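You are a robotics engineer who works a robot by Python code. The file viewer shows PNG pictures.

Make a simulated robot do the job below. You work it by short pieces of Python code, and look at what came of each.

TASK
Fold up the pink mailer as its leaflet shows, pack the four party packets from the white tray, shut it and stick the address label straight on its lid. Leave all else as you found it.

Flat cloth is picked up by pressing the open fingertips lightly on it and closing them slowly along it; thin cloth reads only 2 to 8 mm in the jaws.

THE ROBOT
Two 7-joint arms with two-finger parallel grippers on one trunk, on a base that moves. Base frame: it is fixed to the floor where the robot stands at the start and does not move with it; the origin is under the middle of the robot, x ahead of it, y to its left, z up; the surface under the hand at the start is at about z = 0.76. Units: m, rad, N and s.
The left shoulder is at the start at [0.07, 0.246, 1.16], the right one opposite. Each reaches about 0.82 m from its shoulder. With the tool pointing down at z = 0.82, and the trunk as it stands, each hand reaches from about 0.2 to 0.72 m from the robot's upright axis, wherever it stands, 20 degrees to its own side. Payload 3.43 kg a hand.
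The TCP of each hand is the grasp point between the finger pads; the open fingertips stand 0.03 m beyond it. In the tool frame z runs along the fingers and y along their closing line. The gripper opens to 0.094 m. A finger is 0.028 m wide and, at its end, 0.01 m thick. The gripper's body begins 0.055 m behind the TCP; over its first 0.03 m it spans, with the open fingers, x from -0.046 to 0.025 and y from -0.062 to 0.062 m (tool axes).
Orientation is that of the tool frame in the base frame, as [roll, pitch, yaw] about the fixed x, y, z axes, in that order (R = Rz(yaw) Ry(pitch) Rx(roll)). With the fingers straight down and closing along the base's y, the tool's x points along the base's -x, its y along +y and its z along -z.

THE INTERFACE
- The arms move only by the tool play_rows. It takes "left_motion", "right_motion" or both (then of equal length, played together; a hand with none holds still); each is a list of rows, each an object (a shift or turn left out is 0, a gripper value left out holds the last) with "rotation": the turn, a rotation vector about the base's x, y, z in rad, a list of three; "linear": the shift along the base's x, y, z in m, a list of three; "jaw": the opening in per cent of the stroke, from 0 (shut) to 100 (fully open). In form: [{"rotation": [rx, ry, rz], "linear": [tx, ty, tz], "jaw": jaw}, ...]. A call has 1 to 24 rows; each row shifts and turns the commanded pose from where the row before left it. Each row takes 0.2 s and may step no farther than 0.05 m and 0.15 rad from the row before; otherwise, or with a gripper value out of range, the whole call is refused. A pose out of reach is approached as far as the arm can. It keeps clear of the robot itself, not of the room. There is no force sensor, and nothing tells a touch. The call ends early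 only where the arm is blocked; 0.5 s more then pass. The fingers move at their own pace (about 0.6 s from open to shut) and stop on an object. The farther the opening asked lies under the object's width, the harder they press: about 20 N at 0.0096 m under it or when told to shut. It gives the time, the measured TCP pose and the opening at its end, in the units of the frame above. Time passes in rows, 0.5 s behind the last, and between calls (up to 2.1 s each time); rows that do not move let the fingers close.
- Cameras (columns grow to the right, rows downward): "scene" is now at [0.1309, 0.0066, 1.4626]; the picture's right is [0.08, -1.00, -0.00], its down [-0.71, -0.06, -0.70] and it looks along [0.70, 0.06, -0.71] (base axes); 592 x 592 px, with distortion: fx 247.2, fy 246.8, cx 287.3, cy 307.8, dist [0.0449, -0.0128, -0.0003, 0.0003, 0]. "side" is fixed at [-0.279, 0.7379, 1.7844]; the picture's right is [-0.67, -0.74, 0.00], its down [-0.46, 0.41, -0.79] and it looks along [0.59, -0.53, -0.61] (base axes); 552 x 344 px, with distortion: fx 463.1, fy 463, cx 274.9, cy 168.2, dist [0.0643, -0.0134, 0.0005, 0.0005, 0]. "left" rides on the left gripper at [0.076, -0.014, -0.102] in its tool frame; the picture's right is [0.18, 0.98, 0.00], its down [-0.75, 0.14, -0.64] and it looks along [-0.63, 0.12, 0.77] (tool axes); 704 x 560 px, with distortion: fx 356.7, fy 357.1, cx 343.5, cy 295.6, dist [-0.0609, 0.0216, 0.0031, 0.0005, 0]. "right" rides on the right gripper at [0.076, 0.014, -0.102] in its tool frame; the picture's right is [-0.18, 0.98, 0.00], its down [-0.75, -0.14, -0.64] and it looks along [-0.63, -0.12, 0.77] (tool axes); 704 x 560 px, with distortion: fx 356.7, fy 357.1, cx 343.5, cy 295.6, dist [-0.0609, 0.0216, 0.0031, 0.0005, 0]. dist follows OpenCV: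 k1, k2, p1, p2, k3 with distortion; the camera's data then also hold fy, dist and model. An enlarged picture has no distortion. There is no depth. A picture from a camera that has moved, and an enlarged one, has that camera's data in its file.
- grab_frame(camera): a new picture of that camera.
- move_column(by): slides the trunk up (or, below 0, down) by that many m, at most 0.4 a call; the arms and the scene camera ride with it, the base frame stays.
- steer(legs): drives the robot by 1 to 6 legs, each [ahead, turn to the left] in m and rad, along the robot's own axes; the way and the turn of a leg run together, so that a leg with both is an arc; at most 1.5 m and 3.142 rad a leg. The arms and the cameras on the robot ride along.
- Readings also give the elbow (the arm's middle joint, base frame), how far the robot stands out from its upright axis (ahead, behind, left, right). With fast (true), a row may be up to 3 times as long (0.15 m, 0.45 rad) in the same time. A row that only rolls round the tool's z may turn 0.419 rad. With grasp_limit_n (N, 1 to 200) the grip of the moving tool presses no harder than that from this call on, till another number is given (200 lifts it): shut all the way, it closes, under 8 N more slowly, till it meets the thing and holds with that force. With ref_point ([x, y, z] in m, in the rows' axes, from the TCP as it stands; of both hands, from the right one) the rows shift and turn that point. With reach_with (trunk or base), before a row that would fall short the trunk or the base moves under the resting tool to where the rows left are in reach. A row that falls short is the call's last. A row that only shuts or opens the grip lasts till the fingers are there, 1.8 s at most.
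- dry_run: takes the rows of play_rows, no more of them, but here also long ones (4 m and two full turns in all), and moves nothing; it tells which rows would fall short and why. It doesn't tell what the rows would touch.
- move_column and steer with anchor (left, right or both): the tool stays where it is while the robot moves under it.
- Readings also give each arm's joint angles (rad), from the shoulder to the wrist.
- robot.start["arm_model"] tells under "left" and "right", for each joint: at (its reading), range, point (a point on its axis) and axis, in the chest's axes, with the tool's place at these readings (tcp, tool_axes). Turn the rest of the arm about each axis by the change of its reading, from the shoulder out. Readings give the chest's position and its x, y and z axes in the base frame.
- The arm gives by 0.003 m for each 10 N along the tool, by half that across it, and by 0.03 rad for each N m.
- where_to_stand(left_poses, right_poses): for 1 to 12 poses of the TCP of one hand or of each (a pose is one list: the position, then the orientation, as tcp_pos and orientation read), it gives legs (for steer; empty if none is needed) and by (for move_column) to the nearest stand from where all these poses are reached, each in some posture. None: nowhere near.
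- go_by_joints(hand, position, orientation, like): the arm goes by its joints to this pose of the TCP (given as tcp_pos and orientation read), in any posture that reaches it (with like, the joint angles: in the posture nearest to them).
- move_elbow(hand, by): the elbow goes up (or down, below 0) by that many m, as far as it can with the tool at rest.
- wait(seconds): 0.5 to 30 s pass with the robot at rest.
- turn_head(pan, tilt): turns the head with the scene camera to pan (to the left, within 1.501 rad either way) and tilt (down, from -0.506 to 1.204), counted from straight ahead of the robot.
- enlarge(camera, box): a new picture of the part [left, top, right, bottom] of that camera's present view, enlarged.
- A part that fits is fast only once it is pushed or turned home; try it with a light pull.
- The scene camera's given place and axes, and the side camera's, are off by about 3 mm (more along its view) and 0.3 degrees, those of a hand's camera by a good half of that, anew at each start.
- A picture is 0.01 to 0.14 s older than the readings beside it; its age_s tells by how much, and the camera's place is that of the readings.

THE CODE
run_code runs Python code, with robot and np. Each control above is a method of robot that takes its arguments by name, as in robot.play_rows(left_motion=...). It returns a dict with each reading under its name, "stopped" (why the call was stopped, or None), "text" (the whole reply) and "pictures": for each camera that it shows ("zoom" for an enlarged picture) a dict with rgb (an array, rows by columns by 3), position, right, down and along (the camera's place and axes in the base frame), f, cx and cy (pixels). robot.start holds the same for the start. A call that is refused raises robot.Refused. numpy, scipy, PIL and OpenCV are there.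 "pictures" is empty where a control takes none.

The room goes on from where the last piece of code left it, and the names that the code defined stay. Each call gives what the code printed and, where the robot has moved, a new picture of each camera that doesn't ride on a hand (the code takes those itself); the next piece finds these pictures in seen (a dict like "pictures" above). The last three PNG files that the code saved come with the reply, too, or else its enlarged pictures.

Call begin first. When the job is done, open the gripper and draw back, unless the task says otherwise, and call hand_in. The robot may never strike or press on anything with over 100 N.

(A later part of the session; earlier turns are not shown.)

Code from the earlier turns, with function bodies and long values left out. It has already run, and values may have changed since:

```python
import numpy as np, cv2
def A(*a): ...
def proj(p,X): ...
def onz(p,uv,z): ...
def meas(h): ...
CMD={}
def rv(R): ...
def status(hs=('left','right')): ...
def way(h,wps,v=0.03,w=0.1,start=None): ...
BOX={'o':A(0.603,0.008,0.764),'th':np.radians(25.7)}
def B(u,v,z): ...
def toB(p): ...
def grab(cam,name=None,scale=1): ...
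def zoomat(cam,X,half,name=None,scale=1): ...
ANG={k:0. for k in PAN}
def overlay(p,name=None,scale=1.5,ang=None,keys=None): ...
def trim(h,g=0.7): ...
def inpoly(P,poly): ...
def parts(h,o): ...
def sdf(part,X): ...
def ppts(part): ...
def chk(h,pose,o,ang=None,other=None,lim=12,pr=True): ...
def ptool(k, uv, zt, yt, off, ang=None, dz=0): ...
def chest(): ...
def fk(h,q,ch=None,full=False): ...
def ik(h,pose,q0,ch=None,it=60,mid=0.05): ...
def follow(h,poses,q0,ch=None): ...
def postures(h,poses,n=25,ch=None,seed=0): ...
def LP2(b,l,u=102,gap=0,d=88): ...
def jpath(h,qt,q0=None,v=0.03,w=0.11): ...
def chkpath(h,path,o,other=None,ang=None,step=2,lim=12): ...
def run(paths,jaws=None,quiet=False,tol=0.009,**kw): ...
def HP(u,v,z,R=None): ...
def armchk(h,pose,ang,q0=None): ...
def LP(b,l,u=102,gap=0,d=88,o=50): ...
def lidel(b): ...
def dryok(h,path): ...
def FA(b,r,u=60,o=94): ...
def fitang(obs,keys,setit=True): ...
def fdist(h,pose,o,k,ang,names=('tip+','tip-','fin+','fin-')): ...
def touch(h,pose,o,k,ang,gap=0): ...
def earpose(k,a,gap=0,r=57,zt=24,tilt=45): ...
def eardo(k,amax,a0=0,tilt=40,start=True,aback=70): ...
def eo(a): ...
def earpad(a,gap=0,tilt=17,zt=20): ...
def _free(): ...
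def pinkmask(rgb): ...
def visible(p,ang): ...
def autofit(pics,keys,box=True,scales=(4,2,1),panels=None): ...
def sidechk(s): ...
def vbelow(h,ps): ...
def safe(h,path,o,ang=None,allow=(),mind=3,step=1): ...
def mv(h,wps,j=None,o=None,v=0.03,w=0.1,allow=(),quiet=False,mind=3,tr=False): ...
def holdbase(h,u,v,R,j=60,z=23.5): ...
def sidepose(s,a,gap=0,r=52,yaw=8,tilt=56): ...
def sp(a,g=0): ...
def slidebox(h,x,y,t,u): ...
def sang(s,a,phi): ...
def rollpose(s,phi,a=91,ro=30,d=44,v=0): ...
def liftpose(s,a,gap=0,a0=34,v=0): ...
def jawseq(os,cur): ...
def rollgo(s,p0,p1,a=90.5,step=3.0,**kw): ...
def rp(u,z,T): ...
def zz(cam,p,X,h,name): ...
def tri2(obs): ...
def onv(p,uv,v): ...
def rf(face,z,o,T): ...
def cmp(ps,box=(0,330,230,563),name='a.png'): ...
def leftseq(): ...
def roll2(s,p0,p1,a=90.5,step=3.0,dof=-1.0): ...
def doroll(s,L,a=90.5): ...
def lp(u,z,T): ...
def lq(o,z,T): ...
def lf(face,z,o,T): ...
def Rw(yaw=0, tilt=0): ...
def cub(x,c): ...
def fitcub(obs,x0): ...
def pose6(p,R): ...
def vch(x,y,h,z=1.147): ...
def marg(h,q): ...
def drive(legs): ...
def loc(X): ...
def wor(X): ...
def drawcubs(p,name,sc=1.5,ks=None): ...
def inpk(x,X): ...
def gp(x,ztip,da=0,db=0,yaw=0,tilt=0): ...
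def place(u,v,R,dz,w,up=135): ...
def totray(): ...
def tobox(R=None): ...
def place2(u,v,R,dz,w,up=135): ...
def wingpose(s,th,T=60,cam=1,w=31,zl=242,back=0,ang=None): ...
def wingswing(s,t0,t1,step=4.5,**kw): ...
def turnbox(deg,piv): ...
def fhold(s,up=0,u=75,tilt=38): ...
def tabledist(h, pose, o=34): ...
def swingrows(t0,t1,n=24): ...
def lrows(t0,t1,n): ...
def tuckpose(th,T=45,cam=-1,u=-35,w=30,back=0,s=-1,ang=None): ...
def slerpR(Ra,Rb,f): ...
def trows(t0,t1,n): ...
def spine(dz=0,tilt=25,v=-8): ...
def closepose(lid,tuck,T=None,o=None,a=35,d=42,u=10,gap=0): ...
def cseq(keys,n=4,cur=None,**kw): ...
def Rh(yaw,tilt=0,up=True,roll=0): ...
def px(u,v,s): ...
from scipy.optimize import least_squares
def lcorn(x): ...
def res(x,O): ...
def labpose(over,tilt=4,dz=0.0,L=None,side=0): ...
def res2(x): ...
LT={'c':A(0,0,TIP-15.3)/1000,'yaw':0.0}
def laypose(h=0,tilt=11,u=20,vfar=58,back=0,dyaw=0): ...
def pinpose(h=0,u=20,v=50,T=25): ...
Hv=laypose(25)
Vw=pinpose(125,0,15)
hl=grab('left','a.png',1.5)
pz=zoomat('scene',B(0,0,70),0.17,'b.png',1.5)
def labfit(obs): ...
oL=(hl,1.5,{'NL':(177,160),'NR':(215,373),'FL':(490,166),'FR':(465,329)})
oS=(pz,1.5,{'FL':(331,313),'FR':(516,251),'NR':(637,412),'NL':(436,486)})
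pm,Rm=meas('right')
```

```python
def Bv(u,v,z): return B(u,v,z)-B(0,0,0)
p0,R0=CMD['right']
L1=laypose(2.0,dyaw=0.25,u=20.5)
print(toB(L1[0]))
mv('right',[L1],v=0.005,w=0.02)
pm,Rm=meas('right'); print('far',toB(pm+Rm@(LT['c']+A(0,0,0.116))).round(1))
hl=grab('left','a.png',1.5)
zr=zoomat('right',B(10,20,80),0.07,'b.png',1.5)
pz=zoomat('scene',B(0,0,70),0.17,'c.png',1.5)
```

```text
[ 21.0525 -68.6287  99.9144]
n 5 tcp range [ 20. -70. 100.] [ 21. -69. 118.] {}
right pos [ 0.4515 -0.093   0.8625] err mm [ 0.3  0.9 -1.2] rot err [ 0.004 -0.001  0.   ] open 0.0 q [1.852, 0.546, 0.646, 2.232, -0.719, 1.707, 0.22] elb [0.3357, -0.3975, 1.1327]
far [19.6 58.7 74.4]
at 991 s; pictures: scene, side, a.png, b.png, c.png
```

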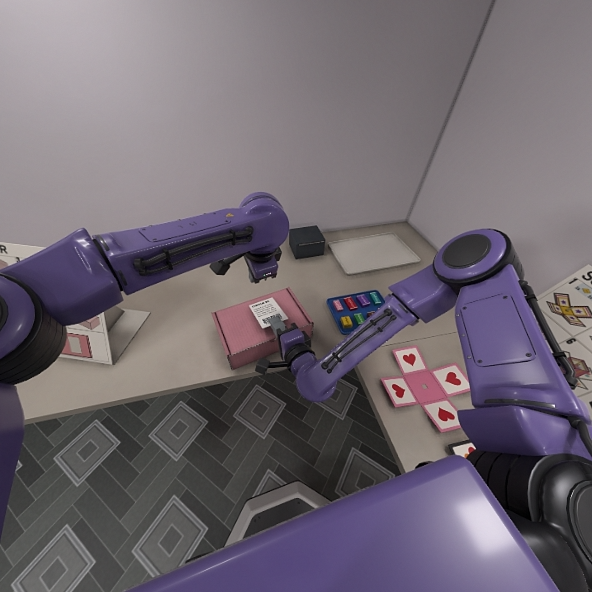

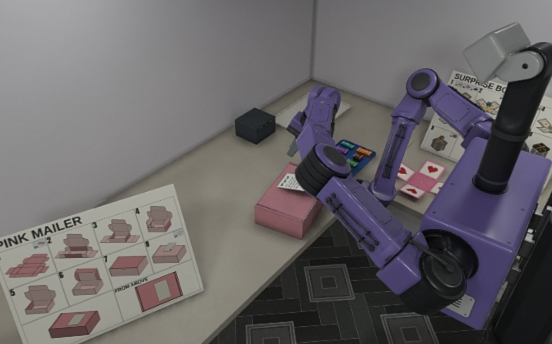

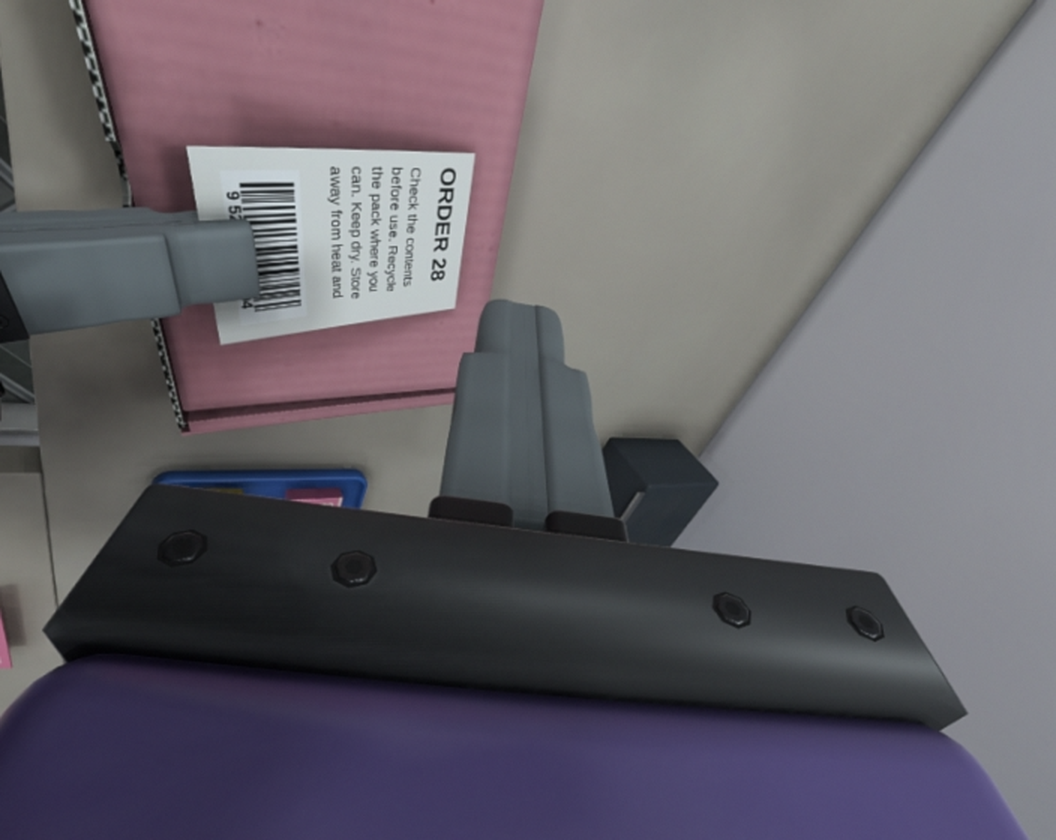

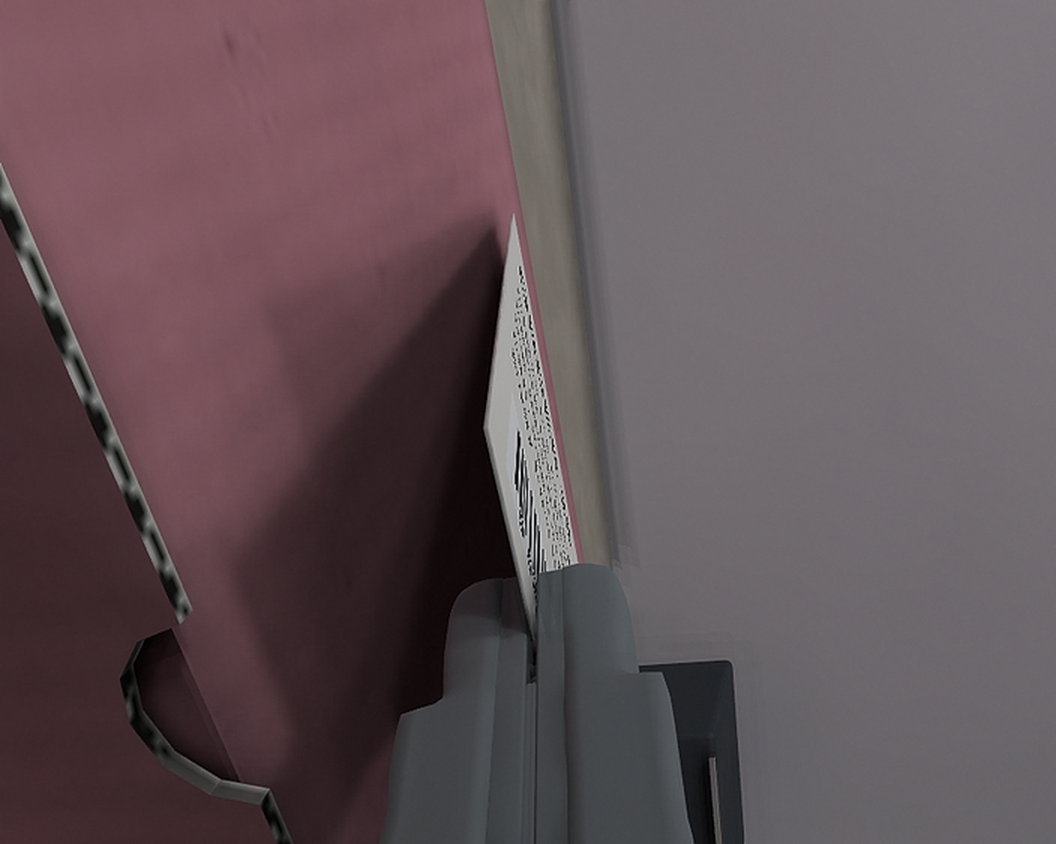

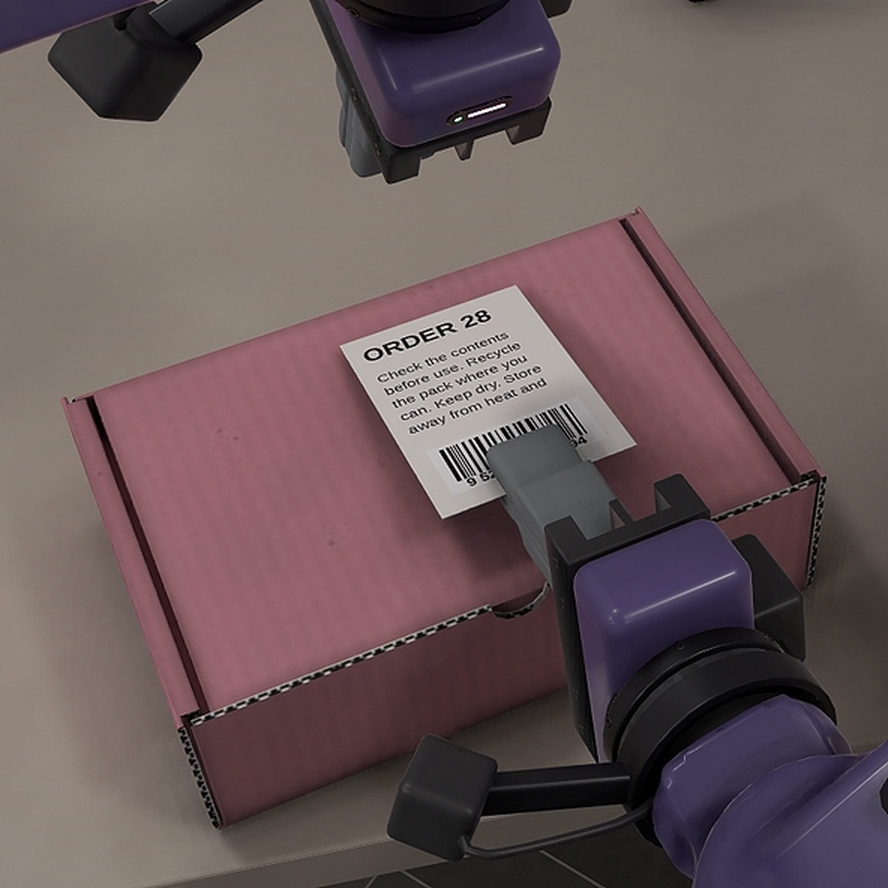

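```python
labfit([(hl,1.5,{'NL':(186,146),'NR':(220,344),'FL':(475,154),'FR':(455,309)}),(pz,1.5,{'FL':(340,346),'FR':(517,285),'NR':(636,445),'NL':(442,519)})])
mv('left',[pinpose(40,20,50),pinpose(9,20,50)],v=0.012,w=0.05)
p0,R0=CMD['right']
run({'right':way('right',[(p0-A(0,0,0.002),R0)],0.001)})
pm,Rm=meas('right'); print('far',toB(pm+Rm@(LT['c']+A(0,0,0.116))).round(1))
hl=grab('left','a.png',1.5)
zr=zoomat('right',B(10,20,80),0.07,'b.png',1.5)
pz=zoomat('scene',B(0,0,70),0.17,'c.png',1.5)
```

```text
far edge u,v,z [19.7 58.4 75.5] yaw -0.03 tilt 11.86 roll -0.53 res [ 0.2 -1.6 -0.5 -0.6  0.1 -0.8 -0.1 -1.8  0.9 -0.6  0.5 -0.7  1.8 -0.8  0.5 -0.5]
n 11 tcp range [  3.  15. 113.] [ 20.  45. 218.] {}
left pos [ 0.5539 -0.0522  0.8785] err mm [-2.8 -1.4  1.9] rot err [-0.002 -0.     0.001] open 0.0 q [1.742, -0.223, 1.131, 0.899, -1.173, -1.386, 0.141] elb [0.2333, 0.1342, 1.1259]
right pos [ 0.4515 -0.0936  0.8609] err mm [ 0.3  0.3 -0.8] rot err [0.002 0.002 0.003] open 0.0 q [1.841, 0.543, 0.641, 2.224, -0.73, 1.709, 0.225] elb [0.3374, -0.3944, 1.1333]
far [19.8 58.4 72.3]
at 995 s; pictures: scene, side, a.png, b.png, c.png
```

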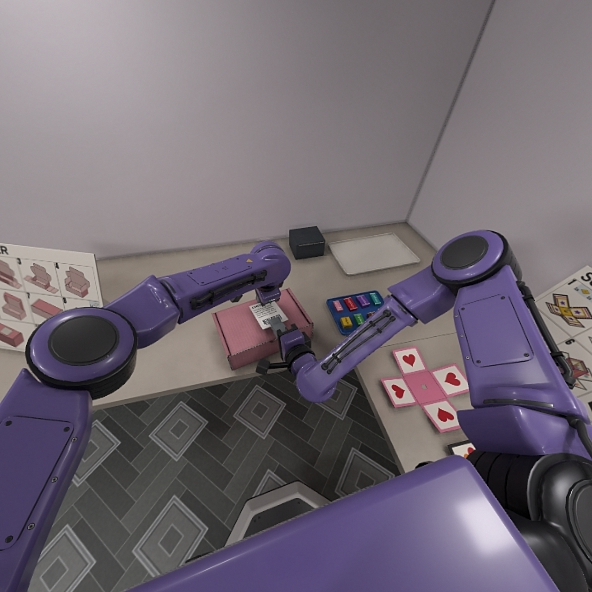

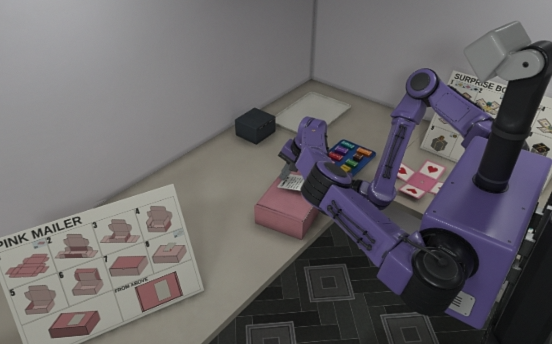

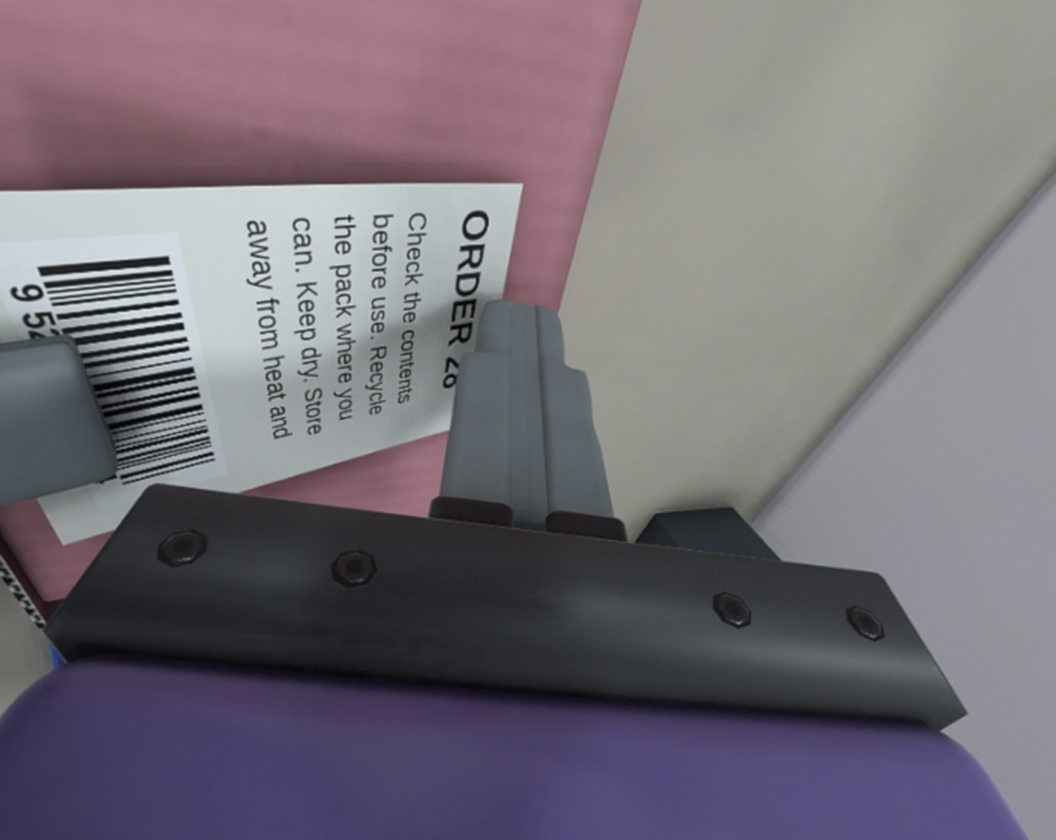

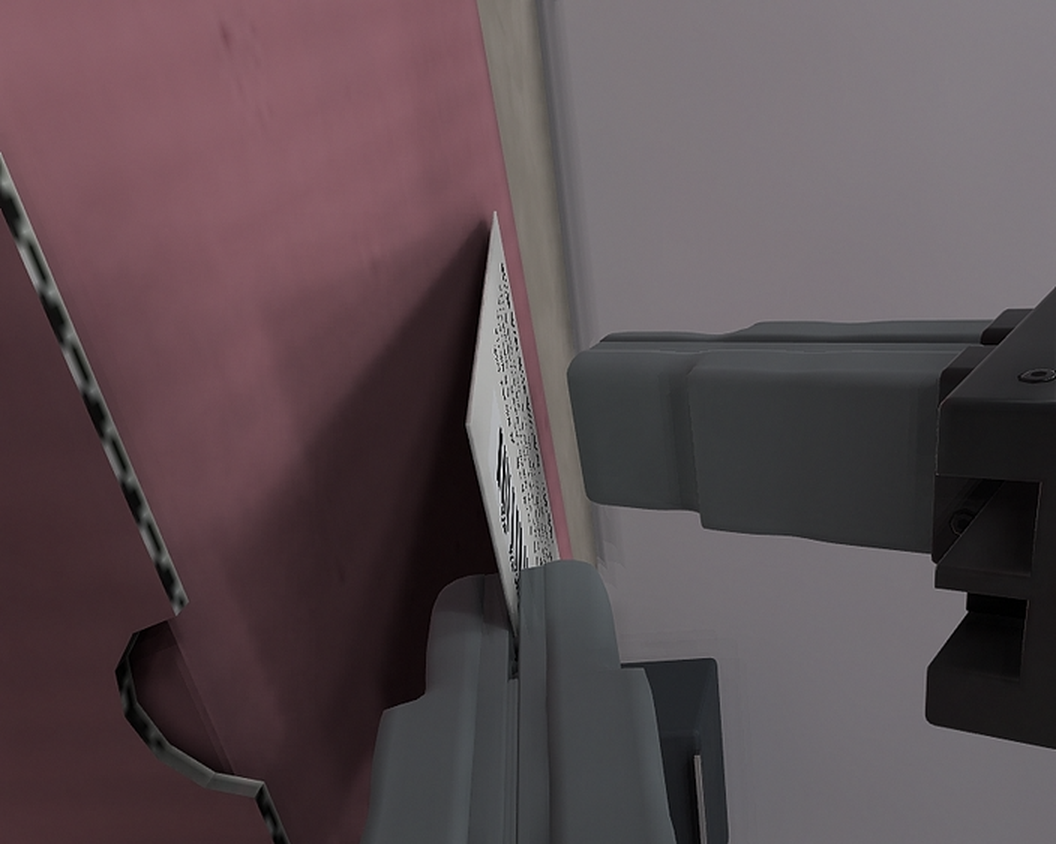

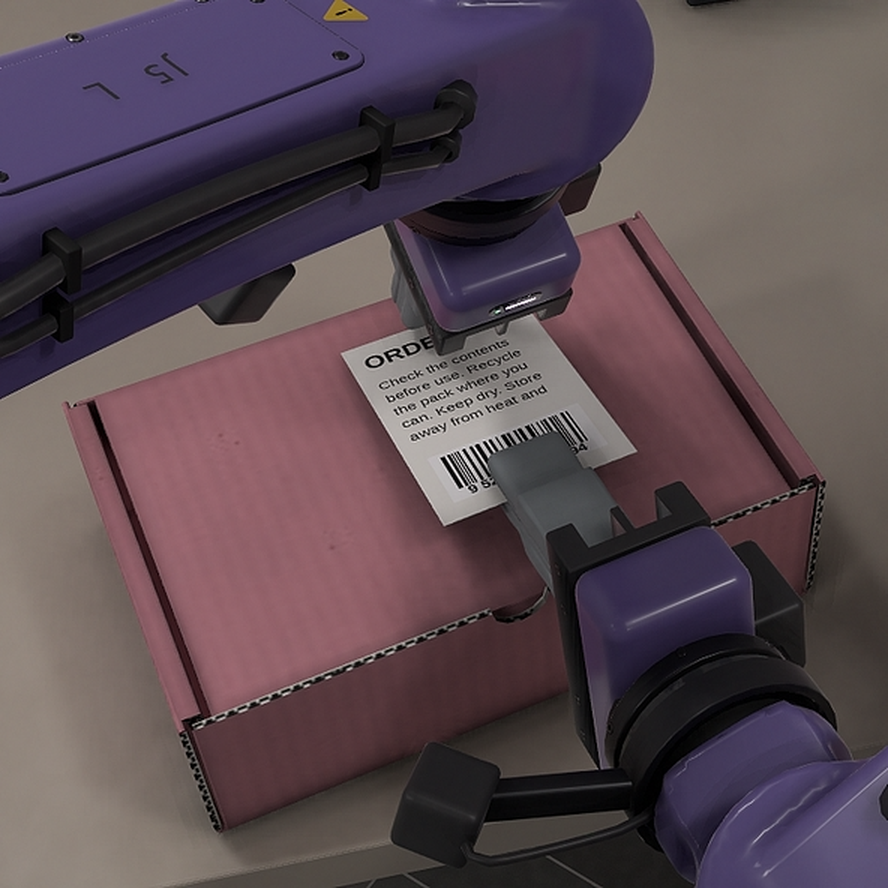

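```python
z00=toB(pinpose(0,20,50)[0])[2]
for hh in (3,0,-2,-3.5,-5):
    run({'left':way('left',[pinpose(hh,20,51)],0.002)},quiet=True)
    m=toB(meas('left')[0]); e=(meas('left')[0]-CMD['left'][0])*1000
    print(hh,'actual h',round(m[2]-z00,1),m.round(1),e.round(1),rv(meas('left')[1]@CMD['left'][1].T).round(3))
    if e[2]>3.3: break
hl=grab('left','a.png',1.5)
zr=zoomat('right',B(10,20,80),0.07,'b.png',1.5)
```

```text
3 actual h 4.3 [ 20.4  44.8 108.1] [-1.2 -0.9  1.3] [-0.002 -0.     0.001]
0 actual h 2.7 [ 20.2  45.4 106.5] [-0.7 -0.5  2.7] [-0.002 -0.     0.001]
-2 actual h -0.2 [ 20.2  44.  103.6] [-2.  -1.   1.8] [-0.001 -0.001  0.001]
-3.5 actual h -0.2 [ 20.2  44.  103.6] [-2.  -1.   3.3] [-0.001 -0.001  0.001]
-5 actual h -0.6 [ 20.2  44.  103.2] [-2.1 -1.   4.4] [-0.002 -0.004  0.002]
at 998 s; pictures: scene, side, a.png, b.png
```

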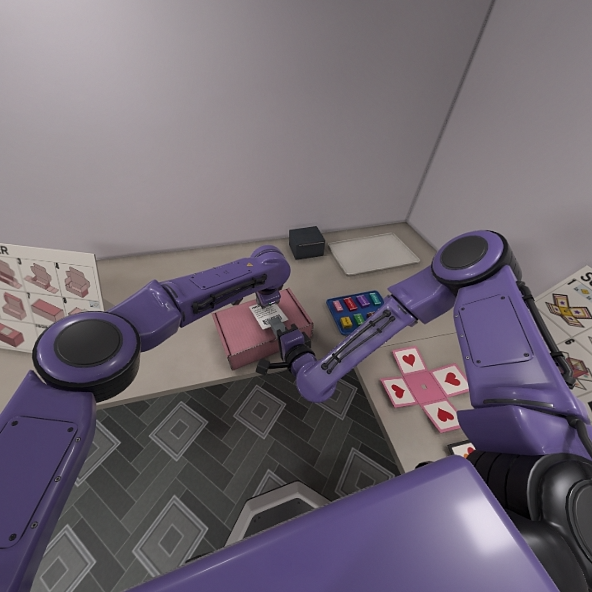

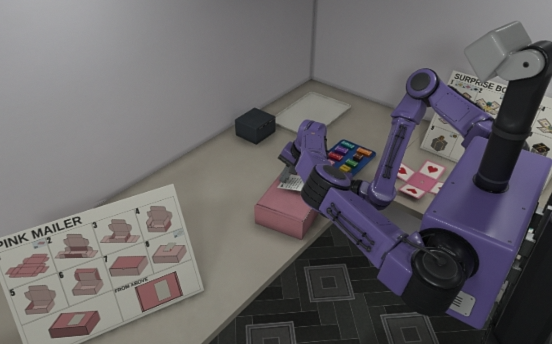

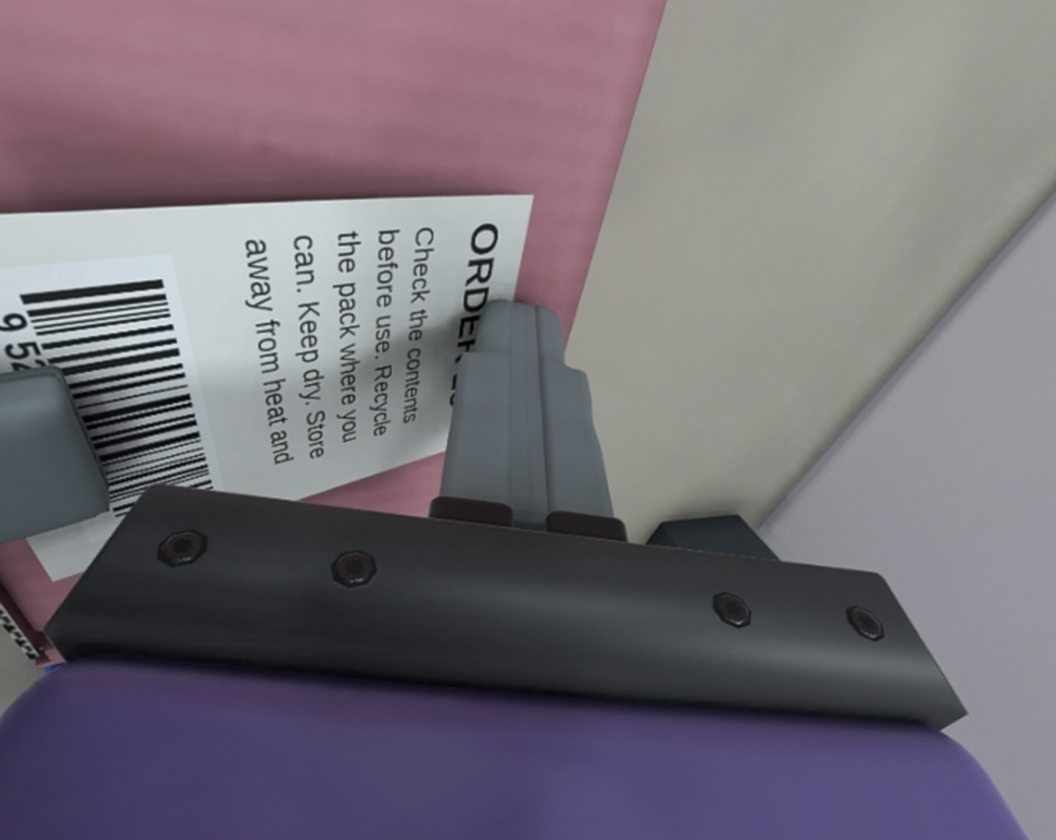

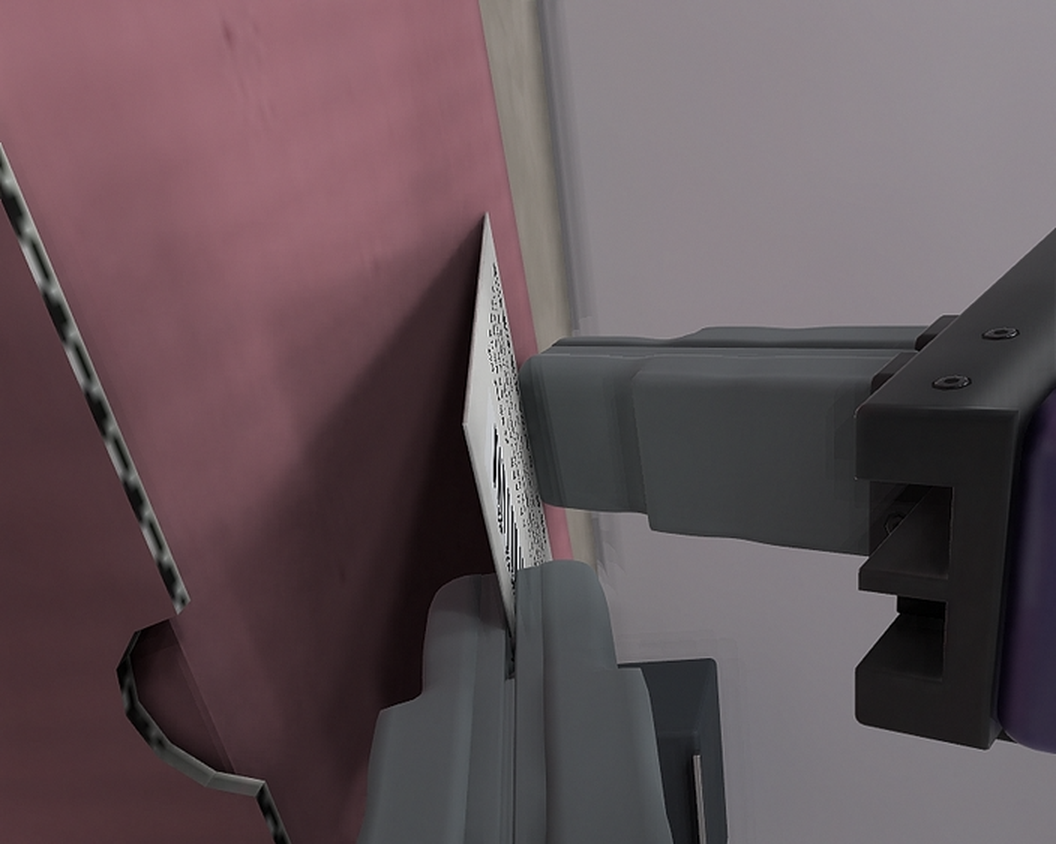

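```python
p0,R0=CMD['right']
W=[(p0+Bv(0,-10,-1),R0),(p0+Bv(0,-22,-1),R0),(p0+Bv(0,-45,4),R0)]
for w_ in W: print(chk('right',w_,7,ANG,None,lim=12,pr=False))
dryok('right',way('right',W,0.004))
run({'right':[CMD['right']]*3},{'right':7/0.94})
zr=zoomat('right',B(10,20,80),0.07,'c.png',1.5)
run({'right':way('right',W,0.003)})
status()
hl=grab('left','a.png',1.5)
zr=zoomat('right',B(10,0,80),0.08,'b.png',1.5)
```

```text
{'tip-/front': 10.0, 'fin-/front': 5.2, 'tip-/lid': 8.1, 'fin-/lid': 10.5, 'tip-/tuck': 11.8, 'fin-/tuck': 10.5}
{'tip-/front': 7.7, 'tip-/lid': 8.4, 'tip-/tuck': 9.5}
{}
right pos [ 0.451  -0.0921  0.8617] err mm [-0.2  1.8 -0. ] rot err [-0.     0.003  0.003] open 0.0061 q [1.841, 0.543, 0.641, 2.224, -0.726, 1.705, 0.225] elb [0.3366, -0.3936, 1.133]
right pos [ 0.409  -0.1099  0.8657] err mm [-0.4  0.7 -0. ] rot err [-0.     0.003  0.003] open 0.006 q [1.85, 0.553, 0.59, 2.358, -0.841, 1.878, 0.15] elb [0.3326, -0.397, 1.1367]
left pos [ 0.5559 -0.0519  0.8662] err mm [-1.7 -1.4  3.6] rot err [ 0.    -0.001  0.002] open 0.0 q [1.702, -0.225, 1.14, 0.885, -1.216, -1.375, 0.141] elb [0.2342, 0.1321, 1.1165]
right pos [ 0.409  -0.1099  0.8657] err mm [-0.4  0.7 -0. ] rot err [-0.     0.003  0.003] open 0.006 q [1.85, 0.553, 0.59, 2.358, -0.841, 1.878, 0.15] elb [0.3326, -0.397, 1.1367]
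at 1003 s; pictures: scene, side, c.png, a.png, b.png
```

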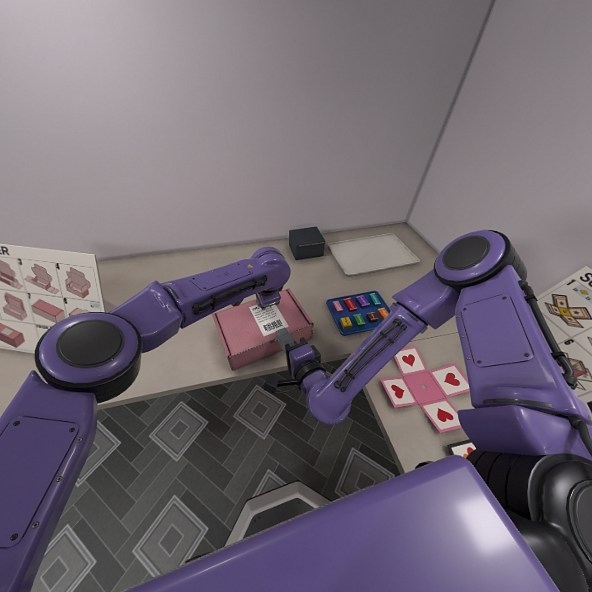

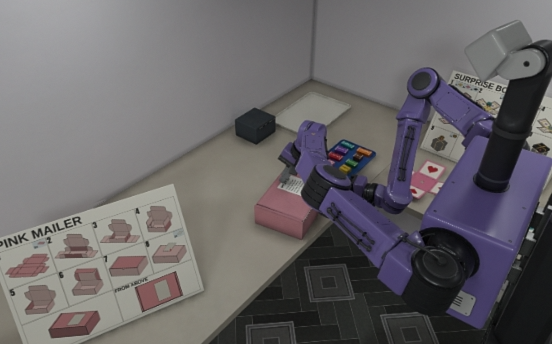

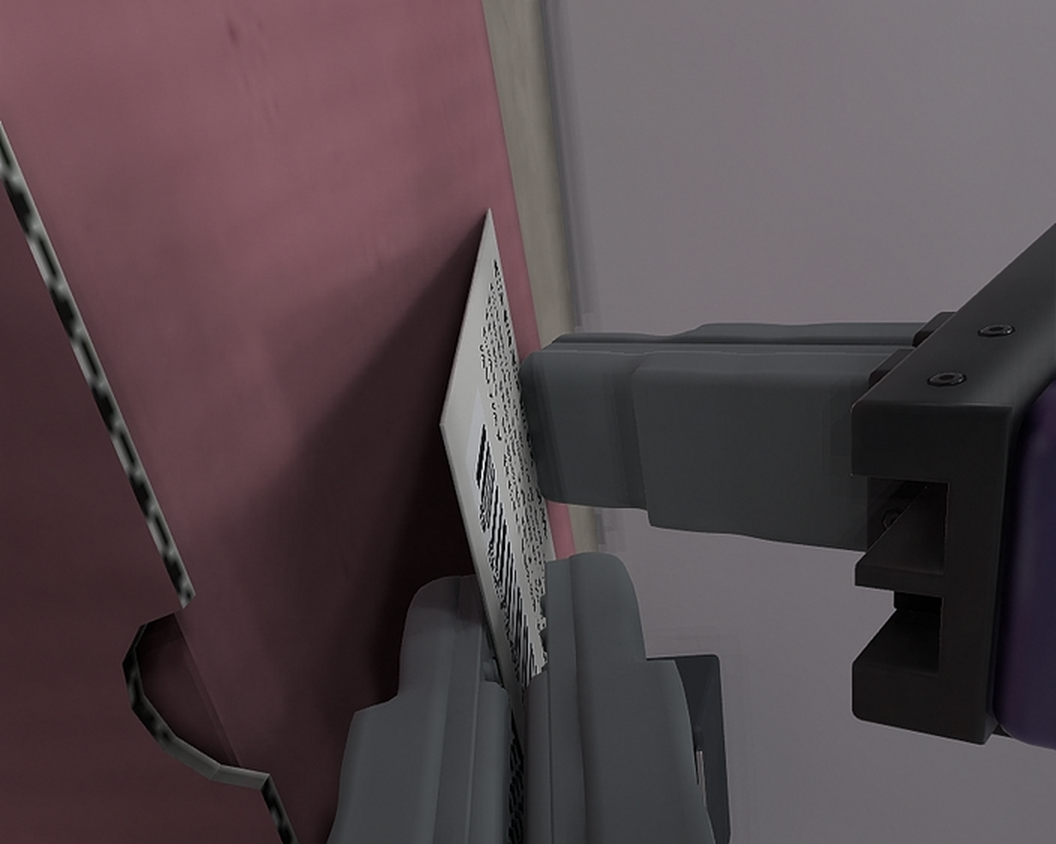

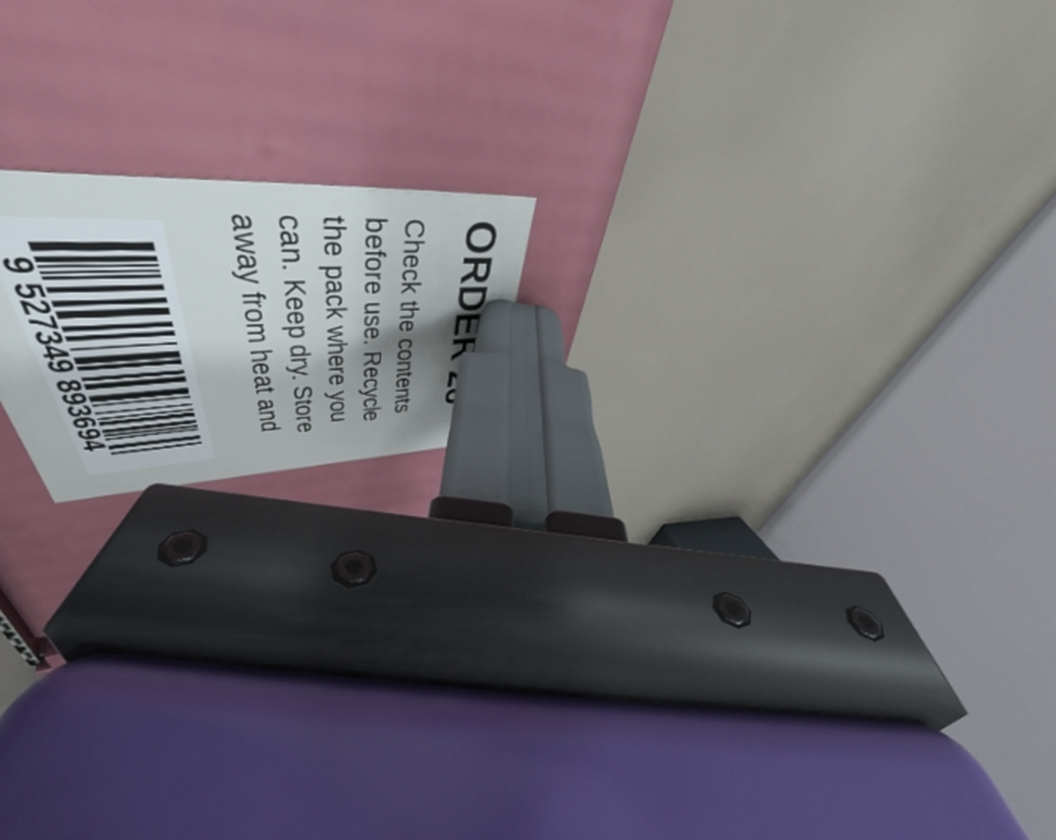

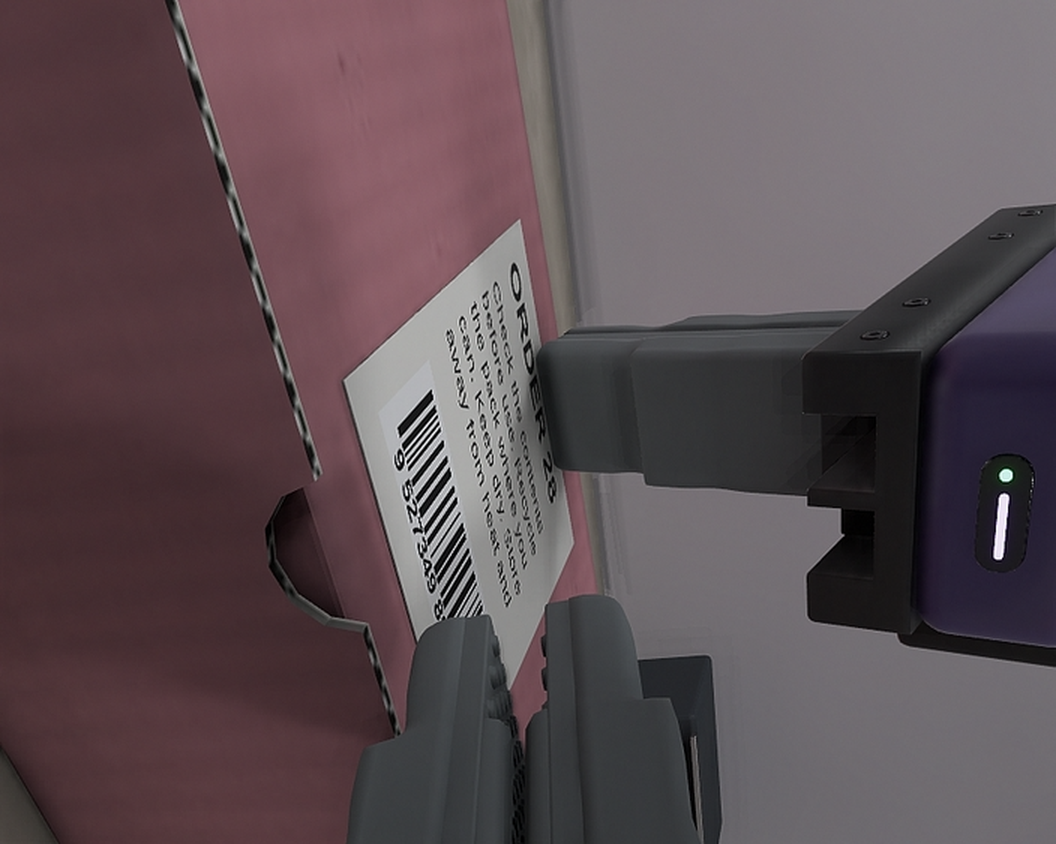

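```python
run({'left':way('left',[pinpose(-6.5,20,51)],0.002)})
robot.wait(seconds=1.0)
run({'left':way('left',[pinpose(6,20,51)],0.003)})
mv('left',[pinpose(30,20,45)],v=0.01)
p0,R0=CMD['right']
mv('right',[(p0+Bv(20,0,30),R0),(B(210,-70,160),R0)],v=0.02)
mv('left',[pinpose(125,0,10)],v=0.025)
hl=grab('left','a.png',1.5)
pz=zoomat('scene',B(0,0,70),0.17,'b.png',1.5)
```

```text
left pos [ 0.5559 -0.0519  0.8662] err mm [-1.7 -1.4  5.1] rot err [ 0.    -0.001  0.002] open 0.0 q [1.702, -0.225, 1.138, 0.885, -1.218, -1.375, 0.143] elb [0.2342, 0.1321, 1.1165]
left pos [ 0.5556 -0.051   0.8753] err mm [-2.  -0.5  1.7] rot err [-0.001 -0.001  0.003] open 0.0 q [1.721, -0.22, 1.143, 0.895, -1.199, -1.388, 0.143] elb [0.2335, 0.1318, 1.1202]
n 3 tcp range [ 20.  40. 118.] [ 20.  44. 134.] {}
left pos [ 0.5503 -0.0537  0.8986] err mm [-1.7 -1.   1. ] rot err [-0.003 -0.001  0.003] open 0.0 q [1.778, -0.202, 1.155, 0.944, -1.155, -1.421, 0.166] elb [0.2312, 0.137, 1.1363]
n 11 tcp range [  31. -114.  117.] [210. -70. 160.] {}
right pos [ 0.5193 -0.2674  0.9229] err mm [-0.5  2.6 -0.9] rot err [0.002 0.004 0.005] open 0.006 q [2.576, 1.194, 0.026, 2.288, -0.784, 0.913, 0.48] elb [0.2019, -0.5669, 1.1607]
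n 5 tcp range [  0.   5. 153.] [ 16.  33. 229.] {}
left pos [ 0.5109 -0.0481  0.9933] err mm [-1.2 -1.1  0.7] rot err [-0.003 -0.001  0.003] open 0.0 q [1.993, -0.065, 1.255, 1.196, -1.012, -1.587, 0.284] elb [0.2126, 0.1714, 1.1978]
at 1011 s; pictures: scene, side, a.png, b.png
```

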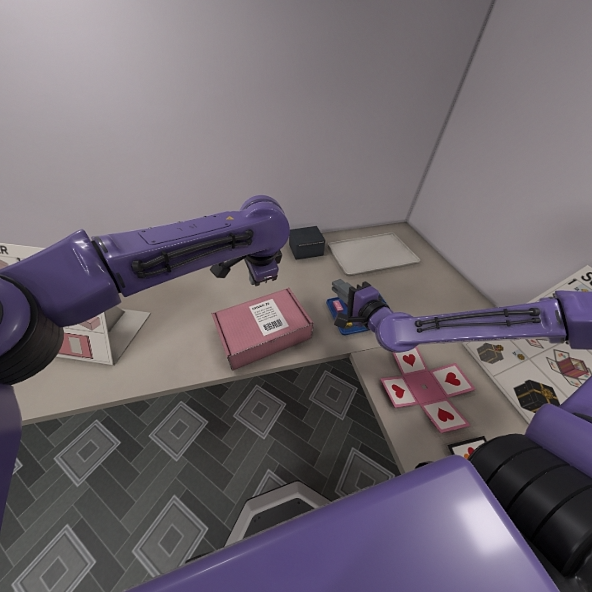

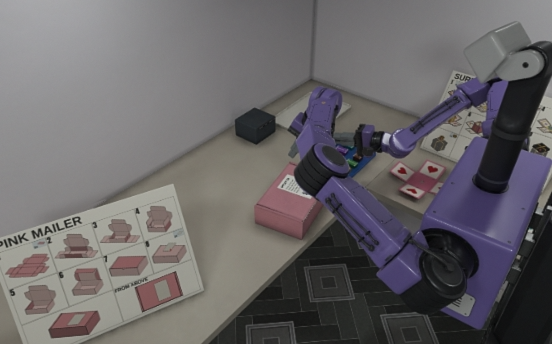

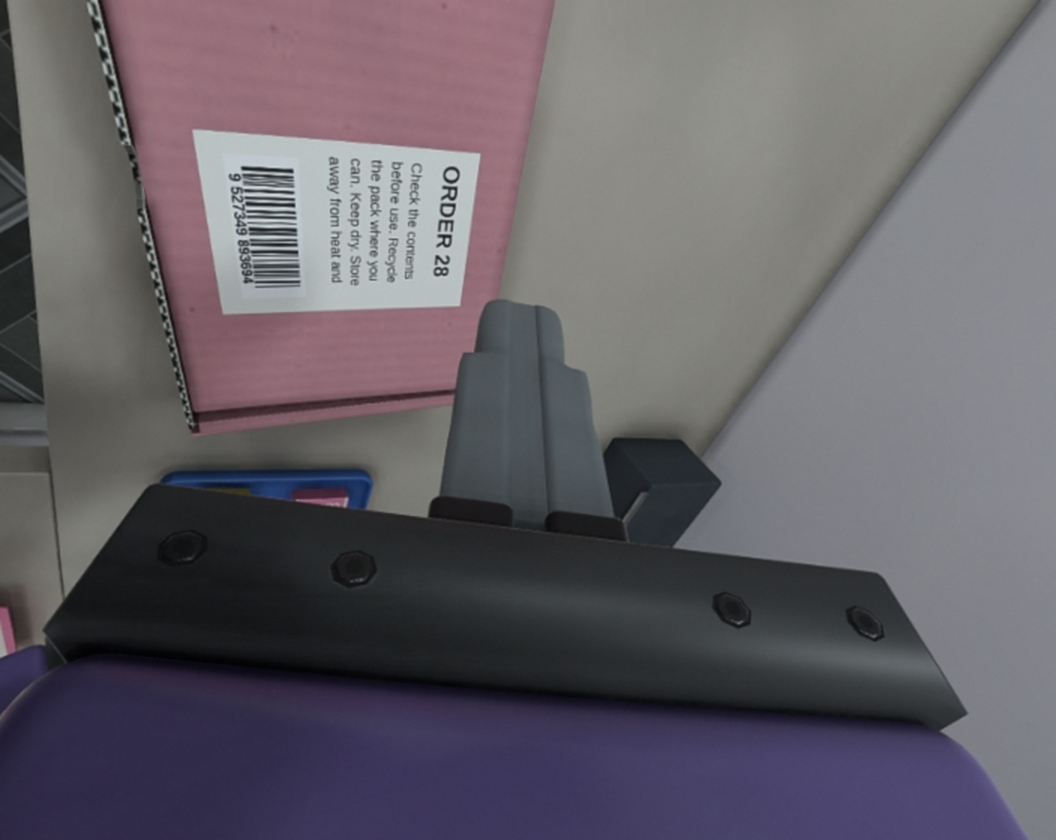

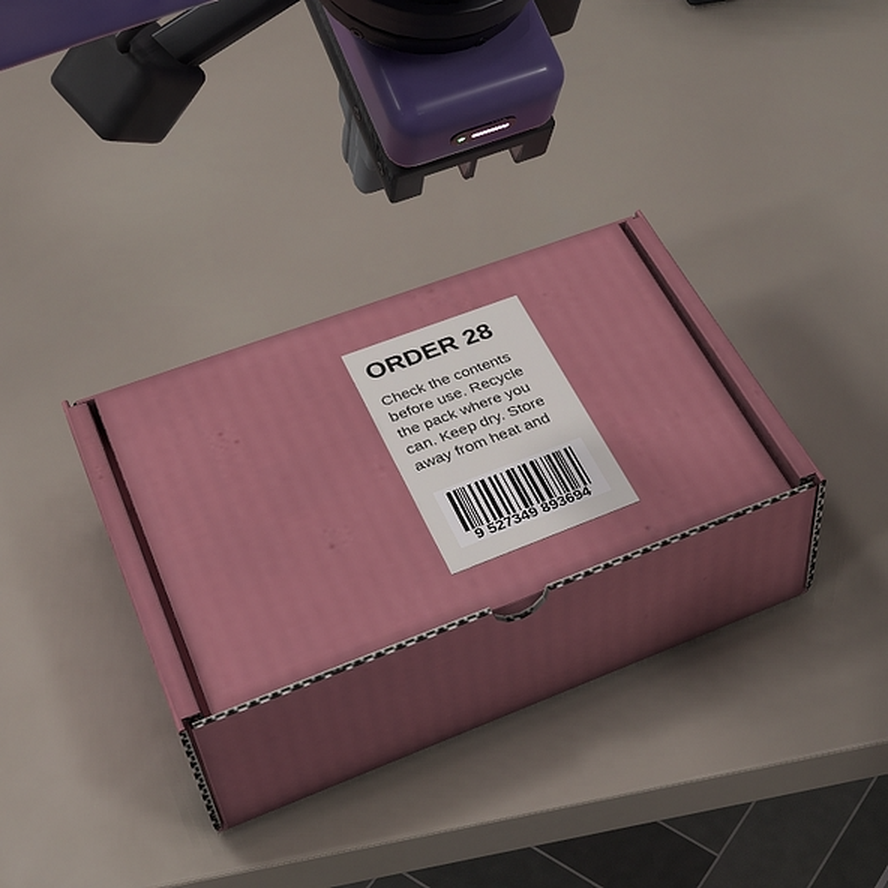

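```python
labfit([(hl,1.5,{'NL':(192,129),'NR':(223,314),'FL':(480,154),'FR':(460,306)}),(pz,1.5,{'FL':(341,356),'FR':(516,295),'NR':(639,501),'NL':(451,575)})])
def press(u,v,emax=5.0,hmin=-13):
    h0=-1.4-(51-v)*0.028
    mv('left',[pinpose(10,u,v)],v=0.015,quiet=True)
    run({'left':way('left',[pinpose(h0+2,u,v)],0.004)},quiet=True)
    e0=(meas('left')[0]-CMD['left'][0])[2]*1000
    hh=h0-2
    while True:
        run({'left':way('left',[pinpose(hh,u,v)],0.002)},quiet=True,tol=0.012)
        e=(meas('left')[0]-CMD['left'][0])[2]*1000; ha=toB(meas('left')[0])[2]-z00
        print((u,v),'cmd',round(hh,1),'actual',round(ha,1),'err',round(e,1),'free err',round(e0,1))
        if e>emax or hh<hmin: break
        hh-=1.5
    robot.wait(seconds=1.0)
    run({'left':way('left',[pinpose(10,u,v)],0.004)},quiet=True,tol=0.012)
press(20,0)
press(20,-42)
hl=grab('left','a.png',1.5)
pz=zoomat('scene',B(0,0,70),0.17,'b.png',1.5)
```

```text
far edge u,v,z [19.2 58.5 71.3] yaw 0.22 tilt -0.4 roll -0.43 res [-0.  -1.3 -0.8 -0.4  1.4 -1.   0.9 -1.2  0.7  0.   0.9 -0.2  1.4 -0.5  0.6 -0.4]
n 8 tcp range [  3.  -5. 114.] [ 20.   4. 214.] {}
(20, 0) cmd -4.8 actual -1.8 err 3.0 free err 0.7
(20, 0) cmd -6.3 actual -2.1 err 4.2 free err 0.7
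(20, 0) cmd -7.8 actual -2.3 err 5.5 free err 0.7
n 3 tcp range [ 20. -47. 114.] [ 20. -19. 114.] {}
(20, -42) cmd -6.0 actual -3.6 err 2.4 free err 1.2
(20, -42) cmd -7.5 actual -3.9 err 3.6 free err 1.2
(20, -42) cmd -9.0 actual -4.1 err 4.9 free err 1.2
(20, -42) cmd -10.5 actual -5.2 err 5.3 free err 1.2
at 1025 s; pictures: scene, side, a.png, b.png
```

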